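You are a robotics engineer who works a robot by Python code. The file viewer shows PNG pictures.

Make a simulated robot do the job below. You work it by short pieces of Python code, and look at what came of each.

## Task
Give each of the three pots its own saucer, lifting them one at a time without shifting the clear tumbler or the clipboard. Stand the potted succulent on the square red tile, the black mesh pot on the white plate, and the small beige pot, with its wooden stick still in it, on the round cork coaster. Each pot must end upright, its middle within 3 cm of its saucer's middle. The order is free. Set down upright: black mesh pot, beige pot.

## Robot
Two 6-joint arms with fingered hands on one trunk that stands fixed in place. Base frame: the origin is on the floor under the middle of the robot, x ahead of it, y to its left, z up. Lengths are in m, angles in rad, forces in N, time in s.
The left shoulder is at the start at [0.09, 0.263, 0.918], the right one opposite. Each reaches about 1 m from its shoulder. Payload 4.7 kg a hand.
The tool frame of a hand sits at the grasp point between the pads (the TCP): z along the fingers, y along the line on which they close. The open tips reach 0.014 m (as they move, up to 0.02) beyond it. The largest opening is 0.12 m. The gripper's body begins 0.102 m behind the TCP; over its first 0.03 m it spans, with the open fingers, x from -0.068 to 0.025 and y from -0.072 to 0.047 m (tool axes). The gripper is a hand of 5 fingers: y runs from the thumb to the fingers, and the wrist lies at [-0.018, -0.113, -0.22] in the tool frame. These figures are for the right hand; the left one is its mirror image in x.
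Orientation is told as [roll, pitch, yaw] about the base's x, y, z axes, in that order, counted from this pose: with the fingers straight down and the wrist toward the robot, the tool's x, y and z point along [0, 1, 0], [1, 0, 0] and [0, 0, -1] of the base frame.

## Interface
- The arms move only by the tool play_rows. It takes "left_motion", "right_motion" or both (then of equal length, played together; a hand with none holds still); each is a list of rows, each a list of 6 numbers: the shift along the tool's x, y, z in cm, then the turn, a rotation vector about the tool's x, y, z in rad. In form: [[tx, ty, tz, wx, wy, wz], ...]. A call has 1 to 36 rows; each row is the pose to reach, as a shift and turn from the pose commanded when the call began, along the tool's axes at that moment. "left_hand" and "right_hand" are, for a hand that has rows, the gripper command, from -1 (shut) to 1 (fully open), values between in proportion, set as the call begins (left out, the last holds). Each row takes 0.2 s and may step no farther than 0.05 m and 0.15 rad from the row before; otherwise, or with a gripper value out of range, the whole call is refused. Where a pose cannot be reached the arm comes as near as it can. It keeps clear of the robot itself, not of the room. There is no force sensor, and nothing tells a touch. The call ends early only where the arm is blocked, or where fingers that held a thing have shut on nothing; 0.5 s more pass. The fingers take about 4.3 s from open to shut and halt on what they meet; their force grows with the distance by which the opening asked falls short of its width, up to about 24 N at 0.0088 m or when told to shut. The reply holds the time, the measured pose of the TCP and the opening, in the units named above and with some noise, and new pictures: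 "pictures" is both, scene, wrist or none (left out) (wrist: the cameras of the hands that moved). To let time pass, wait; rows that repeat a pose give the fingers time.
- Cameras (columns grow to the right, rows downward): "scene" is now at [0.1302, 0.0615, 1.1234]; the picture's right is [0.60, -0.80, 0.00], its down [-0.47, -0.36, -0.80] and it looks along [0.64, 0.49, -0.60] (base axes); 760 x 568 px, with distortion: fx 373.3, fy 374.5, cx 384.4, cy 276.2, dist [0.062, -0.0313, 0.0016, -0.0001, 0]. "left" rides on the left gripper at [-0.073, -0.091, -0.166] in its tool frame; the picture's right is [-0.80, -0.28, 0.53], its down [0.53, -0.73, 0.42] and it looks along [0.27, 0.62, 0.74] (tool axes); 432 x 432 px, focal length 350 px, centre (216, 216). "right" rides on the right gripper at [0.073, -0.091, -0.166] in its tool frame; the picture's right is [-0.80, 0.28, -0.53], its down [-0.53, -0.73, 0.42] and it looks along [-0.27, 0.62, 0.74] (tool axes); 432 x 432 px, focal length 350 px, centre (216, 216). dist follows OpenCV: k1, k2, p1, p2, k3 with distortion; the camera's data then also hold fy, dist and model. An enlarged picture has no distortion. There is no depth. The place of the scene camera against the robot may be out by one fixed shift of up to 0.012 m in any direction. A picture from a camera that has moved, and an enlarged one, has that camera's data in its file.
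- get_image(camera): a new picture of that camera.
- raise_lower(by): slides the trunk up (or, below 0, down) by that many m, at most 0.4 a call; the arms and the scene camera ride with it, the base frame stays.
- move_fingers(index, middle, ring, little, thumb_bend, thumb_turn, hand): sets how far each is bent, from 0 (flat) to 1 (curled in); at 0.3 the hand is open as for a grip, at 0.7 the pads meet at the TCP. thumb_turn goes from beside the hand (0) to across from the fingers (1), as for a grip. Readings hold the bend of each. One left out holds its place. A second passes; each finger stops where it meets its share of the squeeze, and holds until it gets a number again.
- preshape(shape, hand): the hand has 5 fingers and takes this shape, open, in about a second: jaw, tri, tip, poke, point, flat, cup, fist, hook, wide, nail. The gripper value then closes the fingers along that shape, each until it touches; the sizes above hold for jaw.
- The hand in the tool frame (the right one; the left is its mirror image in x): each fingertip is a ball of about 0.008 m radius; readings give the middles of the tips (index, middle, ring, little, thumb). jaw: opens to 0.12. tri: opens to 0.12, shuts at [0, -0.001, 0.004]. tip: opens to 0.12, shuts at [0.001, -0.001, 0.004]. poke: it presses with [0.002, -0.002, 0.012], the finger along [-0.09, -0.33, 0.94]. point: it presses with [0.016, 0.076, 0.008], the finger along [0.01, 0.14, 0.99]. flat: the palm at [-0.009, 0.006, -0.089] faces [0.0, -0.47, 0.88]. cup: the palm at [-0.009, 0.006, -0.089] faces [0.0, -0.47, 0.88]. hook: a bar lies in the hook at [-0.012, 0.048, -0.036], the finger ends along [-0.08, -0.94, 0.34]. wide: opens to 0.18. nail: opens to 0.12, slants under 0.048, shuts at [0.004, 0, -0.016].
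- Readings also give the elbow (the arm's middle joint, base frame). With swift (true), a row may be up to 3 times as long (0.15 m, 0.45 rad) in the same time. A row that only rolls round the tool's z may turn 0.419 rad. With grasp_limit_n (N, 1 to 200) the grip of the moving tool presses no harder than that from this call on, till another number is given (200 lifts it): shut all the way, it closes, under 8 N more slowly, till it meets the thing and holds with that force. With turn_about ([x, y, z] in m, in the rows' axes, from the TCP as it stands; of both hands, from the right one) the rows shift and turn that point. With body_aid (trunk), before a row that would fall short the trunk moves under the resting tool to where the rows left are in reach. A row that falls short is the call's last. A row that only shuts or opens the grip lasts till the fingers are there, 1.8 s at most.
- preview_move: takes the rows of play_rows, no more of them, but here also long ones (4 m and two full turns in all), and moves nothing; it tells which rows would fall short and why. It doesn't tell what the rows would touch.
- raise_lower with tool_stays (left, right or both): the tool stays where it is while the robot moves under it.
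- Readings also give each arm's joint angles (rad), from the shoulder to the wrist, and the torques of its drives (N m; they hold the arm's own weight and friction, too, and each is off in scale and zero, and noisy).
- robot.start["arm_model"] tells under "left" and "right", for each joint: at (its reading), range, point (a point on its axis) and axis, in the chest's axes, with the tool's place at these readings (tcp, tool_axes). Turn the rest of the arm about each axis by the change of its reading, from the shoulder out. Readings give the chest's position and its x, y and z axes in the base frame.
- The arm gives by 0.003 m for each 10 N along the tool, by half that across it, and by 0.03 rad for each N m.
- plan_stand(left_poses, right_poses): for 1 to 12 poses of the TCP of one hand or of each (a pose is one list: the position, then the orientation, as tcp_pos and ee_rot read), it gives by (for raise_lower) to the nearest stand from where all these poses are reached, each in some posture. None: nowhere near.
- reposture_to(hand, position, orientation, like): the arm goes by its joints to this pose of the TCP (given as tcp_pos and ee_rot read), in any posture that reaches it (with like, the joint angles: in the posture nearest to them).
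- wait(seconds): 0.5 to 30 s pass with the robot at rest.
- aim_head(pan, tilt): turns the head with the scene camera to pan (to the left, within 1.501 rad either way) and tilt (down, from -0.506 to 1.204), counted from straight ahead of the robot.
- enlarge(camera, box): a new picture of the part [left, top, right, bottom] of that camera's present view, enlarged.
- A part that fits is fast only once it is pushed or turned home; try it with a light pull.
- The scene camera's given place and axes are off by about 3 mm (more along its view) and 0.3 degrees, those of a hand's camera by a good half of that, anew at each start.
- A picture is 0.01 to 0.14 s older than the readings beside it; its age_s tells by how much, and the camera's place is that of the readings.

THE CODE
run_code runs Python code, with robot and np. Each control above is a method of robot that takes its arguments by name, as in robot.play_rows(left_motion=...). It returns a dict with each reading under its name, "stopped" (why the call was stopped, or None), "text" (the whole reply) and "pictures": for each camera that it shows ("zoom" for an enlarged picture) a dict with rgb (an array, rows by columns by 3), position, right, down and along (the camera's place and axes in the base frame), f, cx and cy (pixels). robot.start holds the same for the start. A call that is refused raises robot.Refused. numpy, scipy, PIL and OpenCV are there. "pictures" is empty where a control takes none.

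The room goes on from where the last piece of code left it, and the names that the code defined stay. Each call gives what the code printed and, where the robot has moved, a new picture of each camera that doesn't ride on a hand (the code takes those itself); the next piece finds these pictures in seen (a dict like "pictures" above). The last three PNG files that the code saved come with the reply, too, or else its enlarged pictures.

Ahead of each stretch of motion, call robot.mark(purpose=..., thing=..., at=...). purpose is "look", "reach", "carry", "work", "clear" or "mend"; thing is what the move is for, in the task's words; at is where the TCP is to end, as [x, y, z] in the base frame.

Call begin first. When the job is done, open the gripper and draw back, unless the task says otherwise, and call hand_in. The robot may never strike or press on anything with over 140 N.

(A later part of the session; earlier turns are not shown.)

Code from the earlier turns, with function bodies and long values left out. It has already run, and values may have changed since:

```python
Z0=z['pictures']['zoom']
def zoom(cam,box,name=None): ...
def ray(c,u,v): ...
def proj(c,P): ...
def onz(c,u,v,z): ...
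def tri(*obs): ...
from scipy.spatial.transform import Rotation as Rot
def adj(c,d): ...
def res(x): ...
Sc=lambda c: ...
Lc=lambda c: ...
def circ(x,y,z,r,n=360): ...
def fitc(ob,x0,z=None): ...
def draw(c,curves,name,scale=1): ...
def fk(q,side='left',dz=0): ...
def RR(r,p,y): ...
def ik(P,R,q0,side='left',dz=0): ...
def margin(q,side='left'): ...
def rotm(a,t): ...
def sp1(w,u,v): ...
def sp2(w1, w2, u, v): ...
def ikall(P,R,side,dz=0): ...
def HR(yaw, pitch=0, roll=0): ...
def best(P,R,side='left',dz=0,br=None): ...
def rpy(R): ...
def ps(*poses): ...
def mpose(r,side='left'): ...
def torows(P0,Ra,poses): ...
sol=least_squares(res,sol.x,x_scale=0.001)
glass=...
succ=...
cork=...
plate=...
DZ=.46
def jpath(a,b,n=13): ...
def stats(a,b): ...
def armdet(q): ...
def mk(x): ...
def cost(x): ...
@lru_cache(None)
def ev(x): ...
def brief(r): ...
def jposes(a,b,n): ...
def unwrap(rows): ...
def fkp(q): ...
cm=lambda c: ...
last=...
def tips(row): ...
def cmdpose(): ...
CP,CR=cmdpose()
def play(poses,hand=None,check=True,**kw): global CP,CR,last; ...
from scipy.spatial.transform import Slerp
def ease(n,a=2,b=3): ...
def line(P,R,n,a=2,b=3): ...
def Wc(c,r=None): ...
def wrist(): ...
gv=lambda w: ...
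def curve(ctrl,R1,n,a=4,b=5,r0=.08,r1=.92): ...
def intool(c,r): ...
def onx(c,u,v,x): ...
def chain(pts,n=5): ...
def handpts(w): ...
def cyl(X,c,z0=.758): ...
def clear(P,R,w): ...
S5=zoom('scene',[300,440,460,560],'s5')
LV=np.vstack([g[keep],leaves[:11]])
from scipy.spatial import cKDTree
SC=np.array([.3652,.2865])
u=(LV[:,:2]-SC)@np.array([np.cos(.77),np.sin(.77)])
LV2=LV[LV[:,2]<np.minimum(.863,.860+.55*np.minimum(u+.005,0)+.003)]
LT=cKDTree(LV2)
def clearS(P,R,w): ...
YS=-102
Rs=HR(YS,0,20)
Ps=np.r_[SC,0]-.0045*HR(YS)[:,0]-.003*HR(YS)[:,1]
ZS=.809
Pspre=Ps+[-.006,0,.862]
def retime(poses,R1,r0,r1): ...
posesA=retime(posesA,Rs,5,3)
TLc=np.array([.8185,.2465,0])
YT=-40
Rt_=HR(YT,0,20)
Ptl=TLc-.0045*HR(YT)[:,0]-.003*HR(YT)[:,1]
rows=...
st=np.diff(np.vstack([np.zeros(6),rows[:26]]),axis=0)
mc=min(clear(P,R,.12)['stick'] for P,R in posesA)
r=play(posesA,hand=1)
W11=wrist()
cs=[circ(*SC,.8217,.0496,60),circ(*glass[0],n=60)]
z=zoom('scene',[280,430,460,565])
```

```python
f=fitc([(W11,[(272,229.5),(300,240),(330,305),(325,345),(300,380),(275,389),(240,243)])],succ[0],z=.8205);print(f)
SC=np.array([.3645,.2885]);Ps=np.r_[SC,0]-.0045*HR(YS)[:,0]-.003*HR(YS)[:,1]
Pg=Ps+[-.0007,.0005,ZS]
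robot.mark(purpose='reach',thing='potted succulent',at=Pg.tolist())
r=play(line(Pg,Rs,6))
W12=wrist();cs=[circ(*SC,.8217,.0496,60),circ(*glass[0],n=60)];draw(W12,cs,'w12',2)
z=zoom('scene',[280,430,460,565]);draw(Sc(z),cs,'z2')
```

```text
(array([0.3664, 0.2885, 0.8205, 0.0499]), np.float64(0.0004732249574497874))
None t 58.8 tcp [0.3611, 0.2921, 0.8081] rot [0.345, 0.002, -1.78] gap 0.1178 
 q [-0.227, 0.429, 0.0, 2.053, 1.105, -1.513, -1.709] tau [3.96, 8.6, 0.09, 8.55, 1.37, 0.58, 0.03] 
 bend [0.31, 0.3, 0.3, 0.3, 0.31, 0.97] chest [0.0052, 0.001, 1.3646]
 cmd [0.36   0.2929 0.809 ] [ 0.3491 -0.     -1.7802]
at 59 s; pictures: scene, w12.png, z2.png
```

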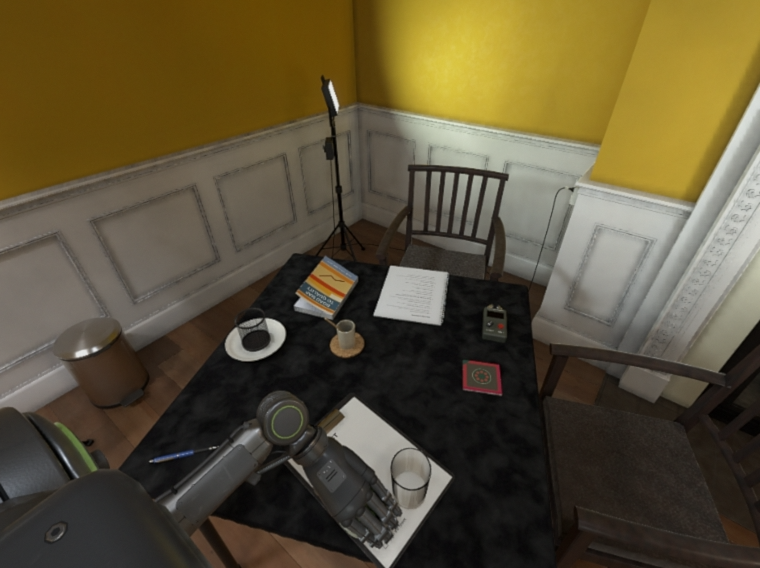

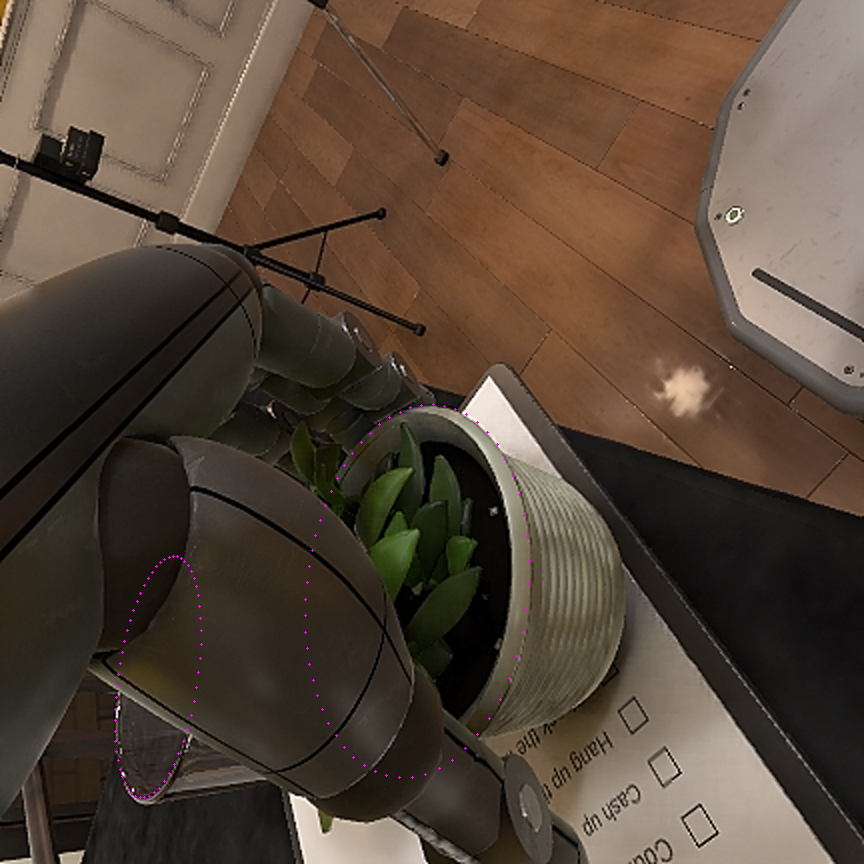

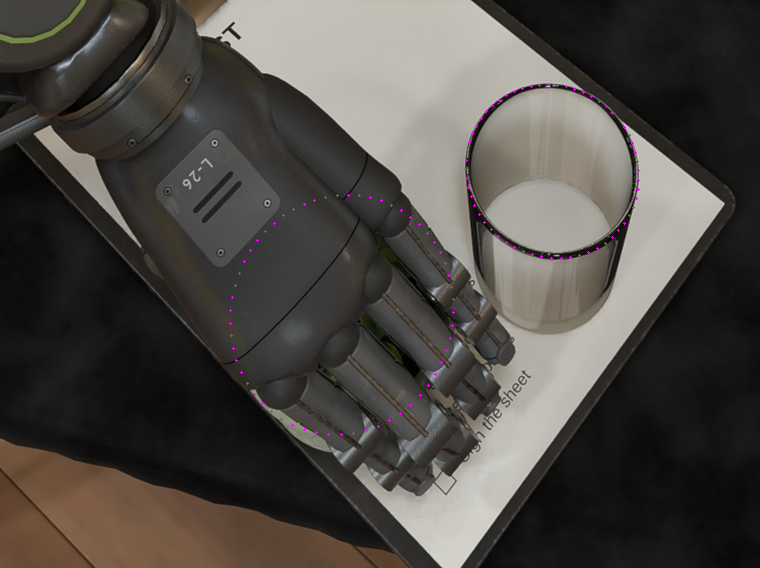

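```python
r=play([(CP,CR)],hand=gv(.076),grasp_limit_n=18,check=False);print(r['left_fingertips']);gs=r
W13=wrist();draw(W13,cs,'w13',2)
z=zoom('scene',[280,430,460,565]);draw(Sc(z),cs,'z2')
Pt,Rt=mpose(last);X=Pt+np.array(r['left_fingertips'])@Rt.T;print(X,np.hypot(*(X[:,:2]-SC).T))
```

```text
None t 60.5 tcp [0.3618, 0.2932, 0.808] rot [0.345, 0.002, -1.78] gap 0.0835 
 q [-0.227, 0.429, 0.0, 2.051, 1.105, -1.513, -1.71] tau [4.41, 8.12, 0.16, 9.32, 1.6, 0.73, -0.03] 
 bend [0.43, 0.41, 0.42, 0.45, 0.42, 0.99] chest [0.0053, 0.0011, 1.3646]
 cmd [0.36   0.2929 0.809 ] [ 0.3491 -0.     -1.7802]
[[-0.0076, 0.0486, 0.0053], [0.0117, 0.0523, 0.0049], [0.0332, 0.0514, 0.0014], [0.0505, 0.0481, -0.0135], [-0.0015, -0.0476, 0.0037]]
[[0.3465 0.2468 0.8003]
 [0.3633 0.2394 0.8072]
 [0.3821 0.2363 0.8178]
 [0.3938 0.2372 0.8377]
 [0.3715 0.3398 0.8041]] [0.0454 0.0491 0.0551 0.0591 0.0518]
at 61 s; pictures: scene, w13.png, z2.png
```

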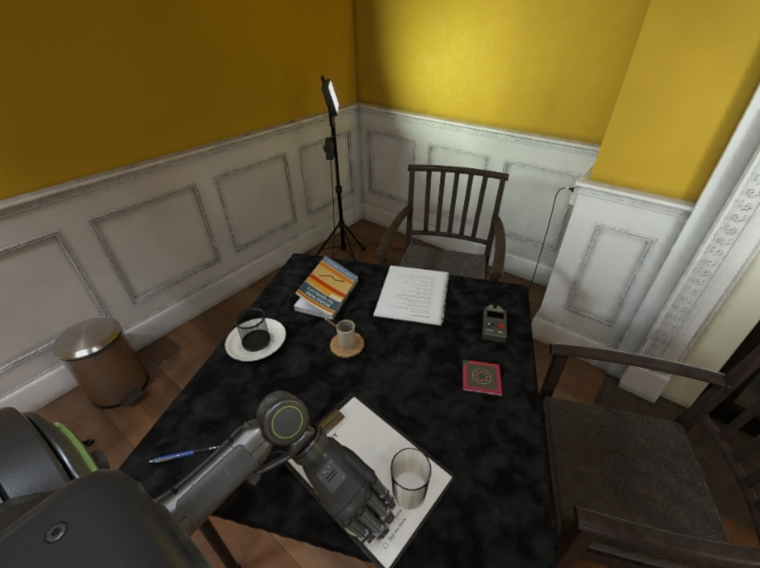

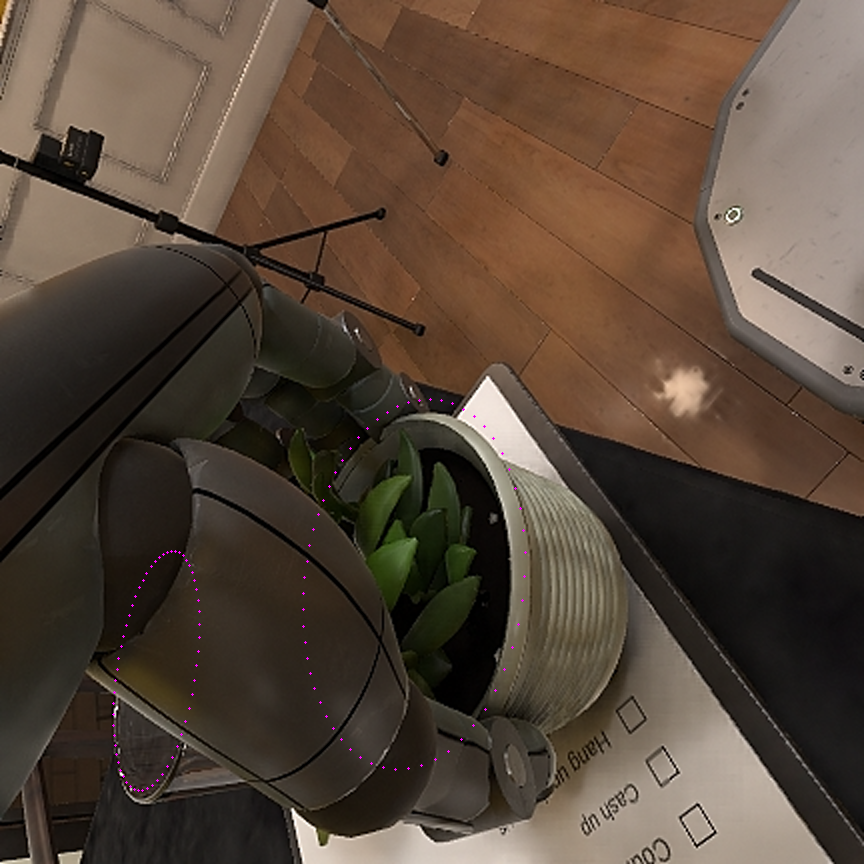

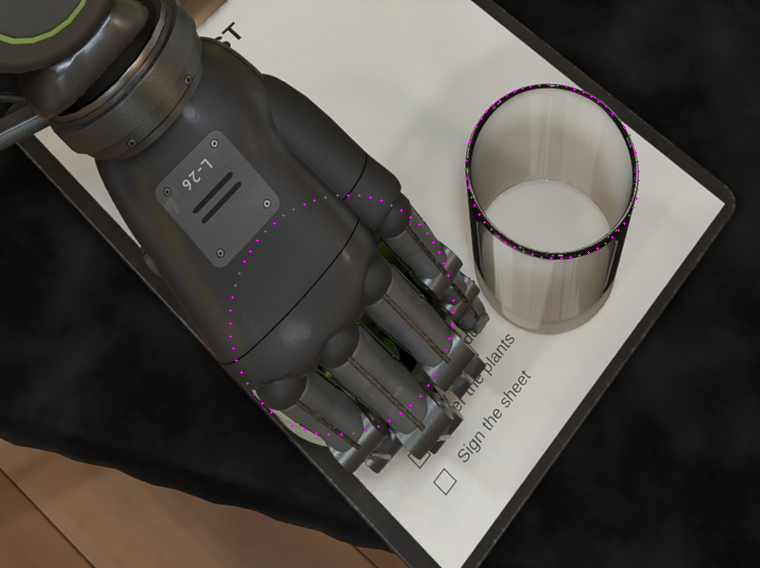

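```python
robot.mark(purpose='carry',thing='potted succulent',at=(Ptl+[0,0,ZS]).tolist())
r=play(curve([CP+[0,0,.015],CP+[0,.008,.032]],Rs,5,3,2),hand=gv(.072))
print(r['left_fingertips'])
W14=wrist();draw(W14,[],'w14',2)
```

```text
None t 62.0 tcp [0.361, 0.3016, 0.8408] rot [0.345, 0.002, -1.78] gap 0.08 
 q [-0.22, 0.501, 0.0, 2.126, 1.162, -1.518, -1.62] tau [4.68, 10.0, 0.19, 9.68, 1.72, 0.91, 0.04] 
 bend [0.44, 0.41, 0.42, 0.45, 0.44, 0.99] chest [0.0054, 0.0014, 1.3646]
 cmd [0.36   0.3009 0.841 ] [ 0.3491 -0.     -1.7802]
[[-0.0064, 0.0468, 0.0049], [0.0117, 0.0523, 0.0049], [0.0333, 0.0499, 0.001], [0.0505, 0.0481, -0.0135], [0.0, -0.0474, 0.0033]]
at 62 s; pictures: scene, w14.png
```

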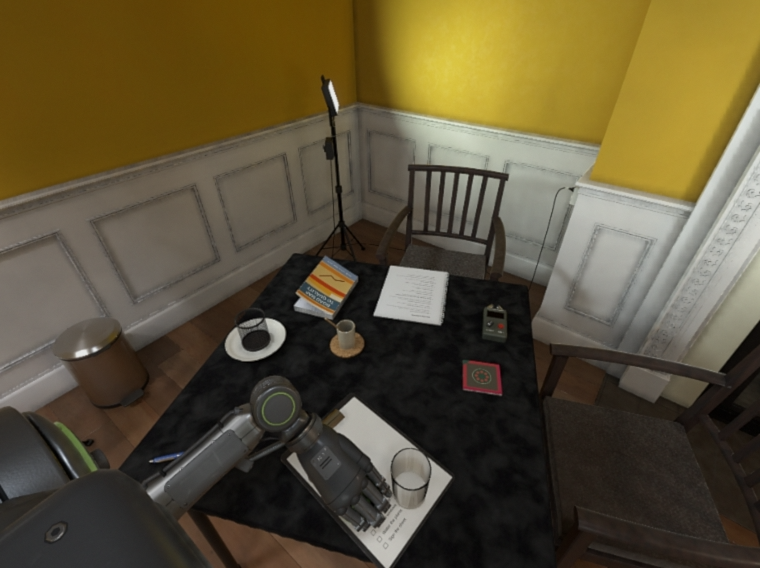

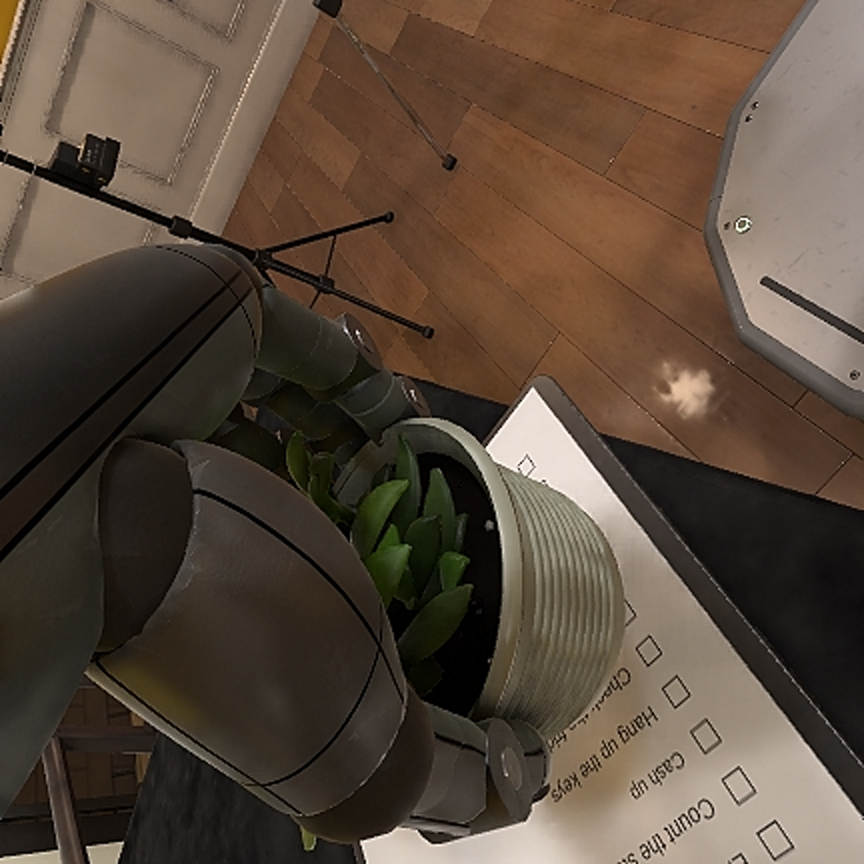

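```python
Ptl=TLc-.004*HR(YT)[:,0]-.0*HR(YT)[:,1]-[.0015,0,0]
poses=curve([CP+[.0,.02,.025],[.40,.385,.895],[.55,.395,.90],[.72,.30,.895],Ptl+[-.005,.003,.88],Ptl+[0,0,.85],Ptl+[0,0,.826]],Rt_,24,5,6,.15)
for P,R in poses[::2]:
    c=clear(P,R,.08);print(P,'hand-glass',c['glass'],'pot-glass',int(1000*(np.hypot(*(P[:2]-glass[0][:2]))-.095)),'beige',c['beige'],c['stick'])
assert min(clear(P,R,.08)['glass'] for P,R in poses)>25
robot.mark(purpose='carry',thing='potted succulent',at=(Ptl+[0,0,ZS]).tolist())
r=play(poses);print(r['left_fingertips'])
W15=wrist();Pt,Rt=mpose(last);pc=Pt+.004*HR(YT)[:,0]
tc=sol.x[23:35].reshape(4,3);tl=np.vstack([np.linspace(tc[i],tc[(i+1)%4],20) for i in range(4)])
cs=[tl,circ(pc[0],pc[1],pc[2]+.0137,.0496,60),circ(pc[0],pc[1],pc[2]-.05,.033,40)]
draw(W15,cs,'w15',2);z=zoom('scene',[420,320,540,410]);draw(Sc(z),cs,'z')
```

```text
[0.3603 0.3047 0.8455] hand-glass 32 pot-glass 23 beige 373 366
[0.3677 0.3262 0.8643] hand-glass 38 pot-glass 30 beige 356 345
[0.4009 0.3622 0.8847] hand-glass 51 pot-glass 39 beige 312 296
[0.455  0.3835 0.8947] hand-glass 60 pot-glass 46 beige 261 246
[0.5141 0.3849 0.8979] hand-glass 70 pot-glass 57 beige 224 214
[0.5721 0.3719 0.8983] hand-glass 100 pot-glass 75 beige 206 206
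[0.6271 0.3494 0.8973] hand-glass 146 pot-glass 102 beige 209 222
[0.6799 0.322  0.8951] hand-glass 178 pot-glass 138 beige 228 252
[0.7315 0.2926 0.891 ] hand-glass 199 pot-glass 180 beige 259 288
[0.782  0.2629 0.8813] hand-glass 232 pot-glass 226 beige 294 326
[0.8113 0.2453 0.8554] hand-glass 250 pot-glass 255 beige 313 346
[0.8144 0.2435 0.831 ] hand-glass 248 pot-glass 258 beige 314 347
None t 68.3 tcp [0.8151, 0.2448, 0.8248] rot [0.345, 0.001, -0.699] gap 0.08 
 q [0.634, 0.15, 0.0, 1.052, 0.314, -0.951, -0.747] tau [28.45, 6.13, 0.01, 12.09, 0.46, 1.9, -0.03] 
 bend [0.44, 0.41, 0.42, 0.45, 0.44, 0.99] chest [0.0081, 0.0018, 1.365]
 cmd [0.8144 0.2434 0.826 ] [ 0.3491  0.     -0.6981]
[[-0.0064, 0.0468, 0.0049], [0.0126, 0.0512, 0.0051], [0.0333, 0.0499, 0.001], [0.0505, 0.0481, -0.0135], [-0.0001, -0.048, 0.0042]]
at 68 s; pictures: scene, w15.png, z.png
```

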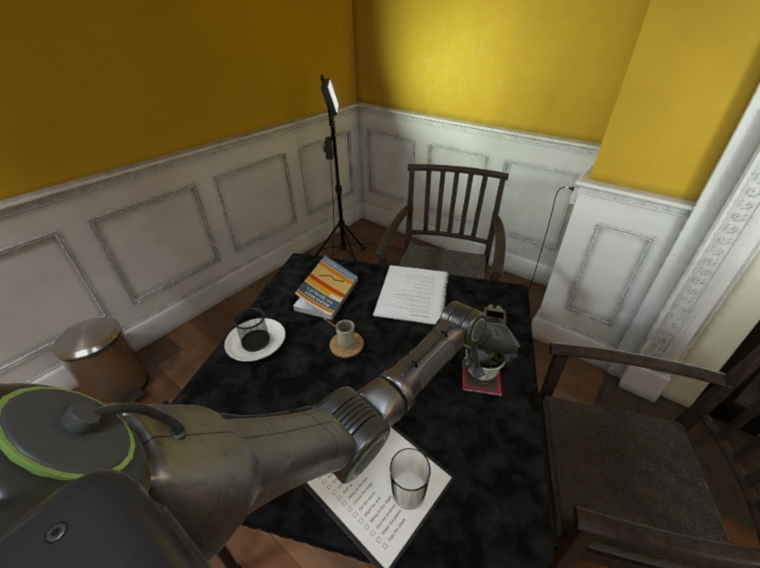

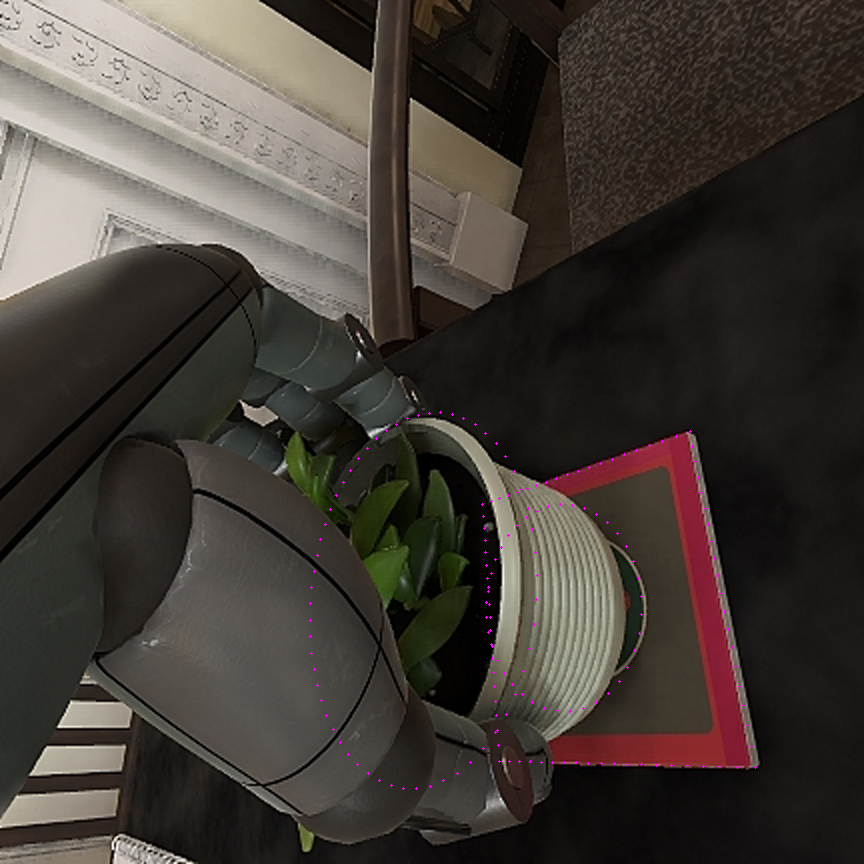

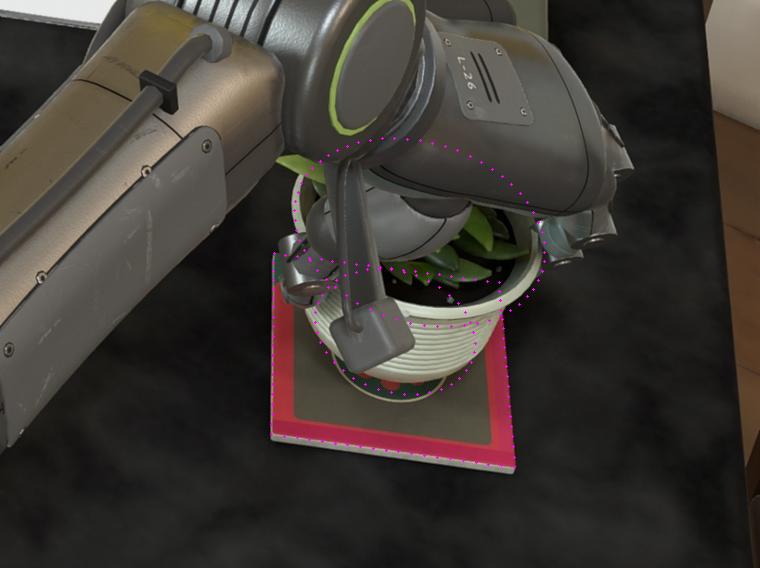

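```python
Pd=Ptl-.003*HR(YT)[:,0]+.001*HR(YT)[:,1]+[0,0,.8085];Rd=HR(YT,0,23)
robot.mark(purpose='carry',thing='potted succulent',at=Pd.tolist())
r=play(line(Pd,Rd,5,1,4))
W16=wrist();draw(W16,[tl],'w16',2);z=zoom('scene',[420,320,540,410]);draw(Sc(z),[tl,circ(.8172,.2475,.8224,.0496,60)],'z')
```

```text
None t 69.7 tcp [0.8143, 0.24, 0.8095] rot [0.398, -0.002, -0.699] gap 0.08 
 q [0.614, 0.124, 0.0, 1.037, 0.251, -0.881, -0.754] tau [26.43, 4.58, 0.23, 11.44, 0.25, 1.76, 0.02] 
 bend [0.44, 0.41, 0.42, 0.45, 0.44, 0.99] chest [0.0078, 0.0016, 1.365]
 cmd [0.8133 0.2405 0.8085] [ 0.4014  0.     -0.6981]
at 70 s; pictures: scene, w16.png, z.png
```

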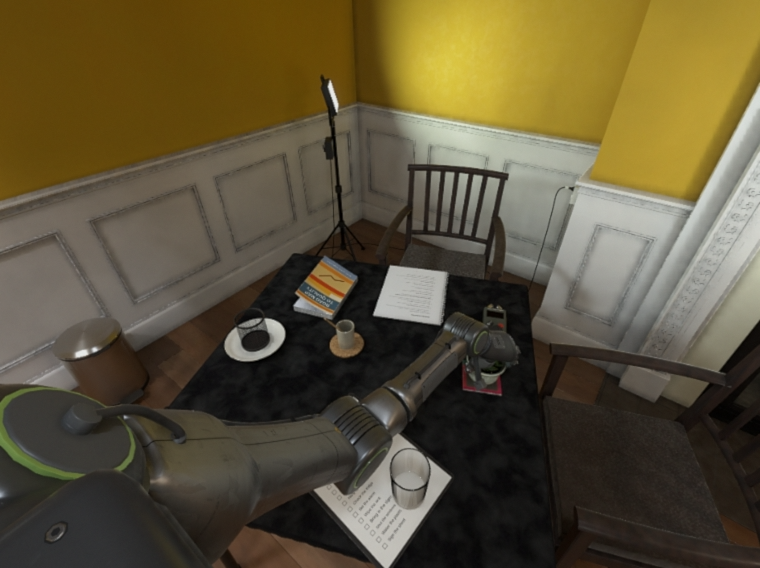

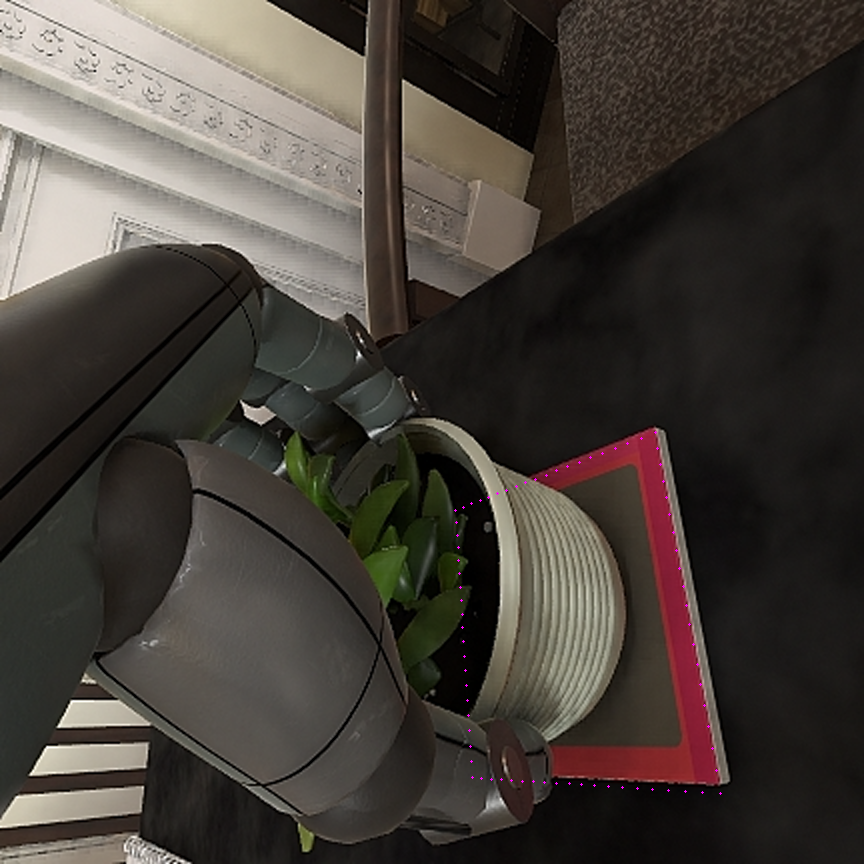

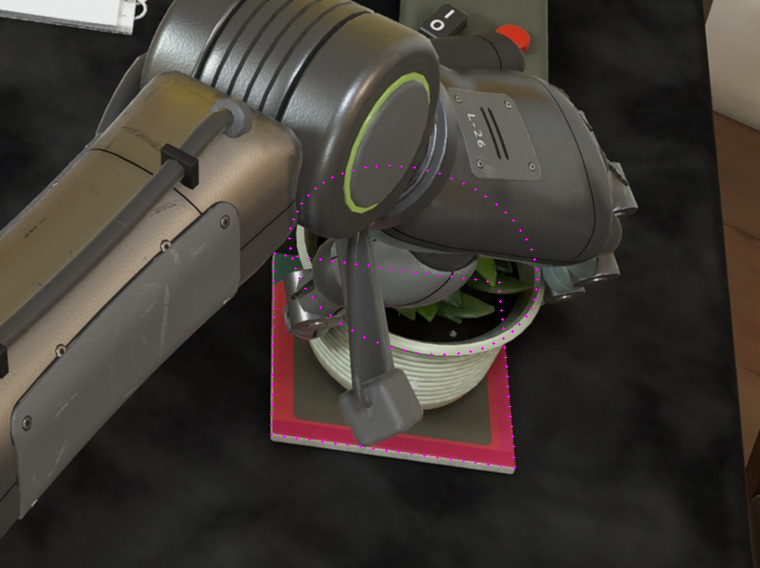

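```python
Pend=CP-.03*HR(YT)[:,0]+[0,0,.16]
robot.mark(purpose='clear',thing='potted succulent',at=Pend.tolist())
r=play([(CP,CR)],hand=1,check=False)
assert r['left_finger_gap']>.114
o_=-.003*HR(YT)[:,1]
r=play(curve([CP+o_+[0,0,.02]-.002*HR(YT)[:,0],CP+o_+[0,0,.07]-.008*HR(YT)[:,0],Pend],CR,10,5,3))
F1=zoom('scene',[420,325,540,415]);draw(Sc(F1),[tl,circ(.8172,.2475,.8224,.0496,60)],'f1')
F2=zoom('scene',[215,275,385,402]);draw(Sc(F2),[circ(*plate[0],n=50),circ(*cork[0],n=40)],'f2')
pp=np.array([[.3516,.4955,.758],[.56,.4796,.758],[.538,.184,.758],[.329,.2003,.758]])
F3=zoom('scene',[260,390,497,568]);draw(Sc(F3),[circ(*glass[0],n=40),np.vstack([np.linspace(pp[i],pp[(i+1)%4],25) for i in range(4)])],'f3')
```

```text
None t 71.4 tcp [0.8148, 0.2392, 0.8083] rot [0.399, -0.002, -0.699] gap 0.1154 
 q [0.616, 0.124, 0.0, 1.031, 0.251, -0.878, -0.756] tau [25.38, 4.56, 0.19, 10.9, 0.31, 1.48, 0.05] 
 bend [0.3, 0.3, 0.3, 0.31, 0.32, 0.97] chest [0.0076, 0.0015, 1.365]
 cmd [0.8133 0.2405 0.8085] [ 0.4014  0.     -0.6981]
None t 74.0 tcp [0.7945, 0.2187, 0.969] rot [0.399, -0.002, -0.699] gap 0.1158 
 q [0.649, 0.131, 0.0, 1.478, 0.206, -1.346, -0.632] tau [26.04, 5.15, 0.21, 10.23, 0.25, 1.41, 0.1] 
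 bend [0.3, 0.3, 0.3, 0.31, 0.32, 0.97] chest [0.0077, 0.0014, 1.365]
 cmd [0.794  0.2175 0.9685] [ 0.4014  0.     -0.6981]
at 74 s; pictures: scene, f1.png, f2.png, f3.png
```

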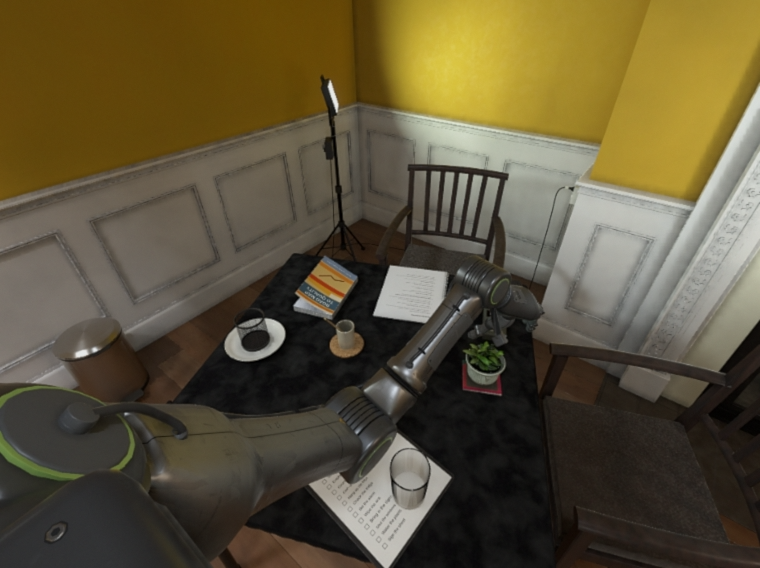

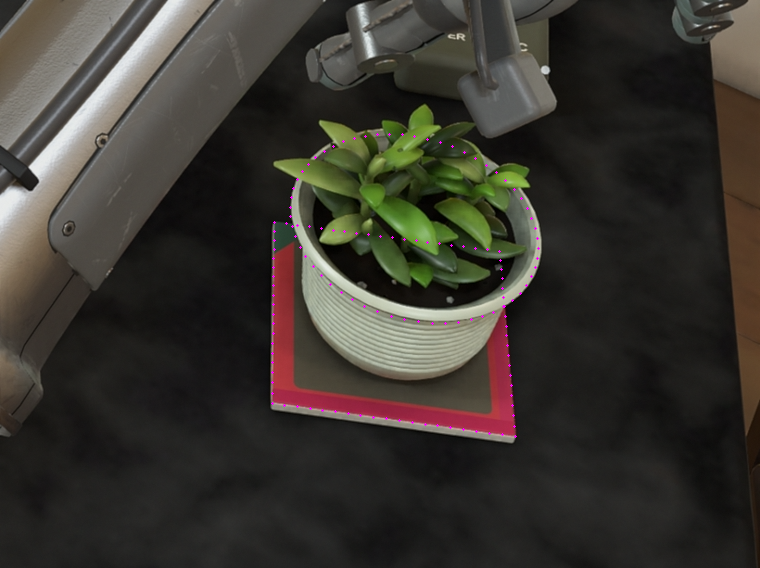

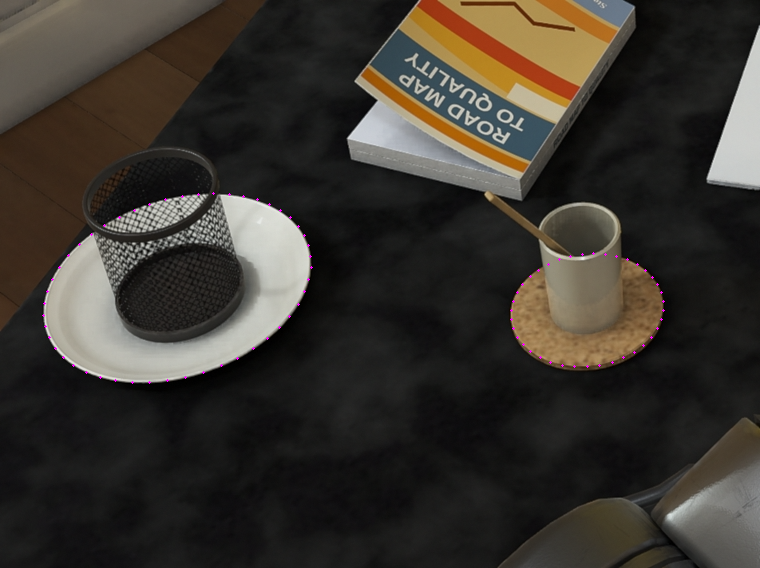

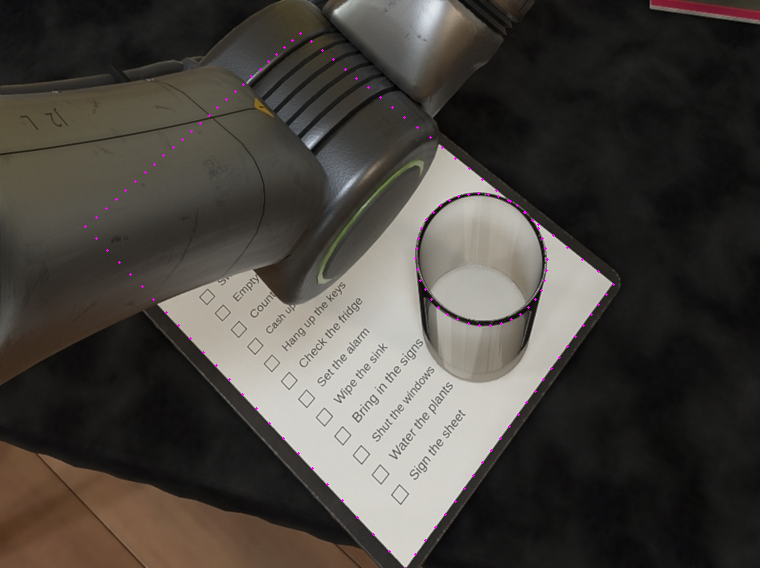

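Request:
hand_in()

```text
Handed in.
```

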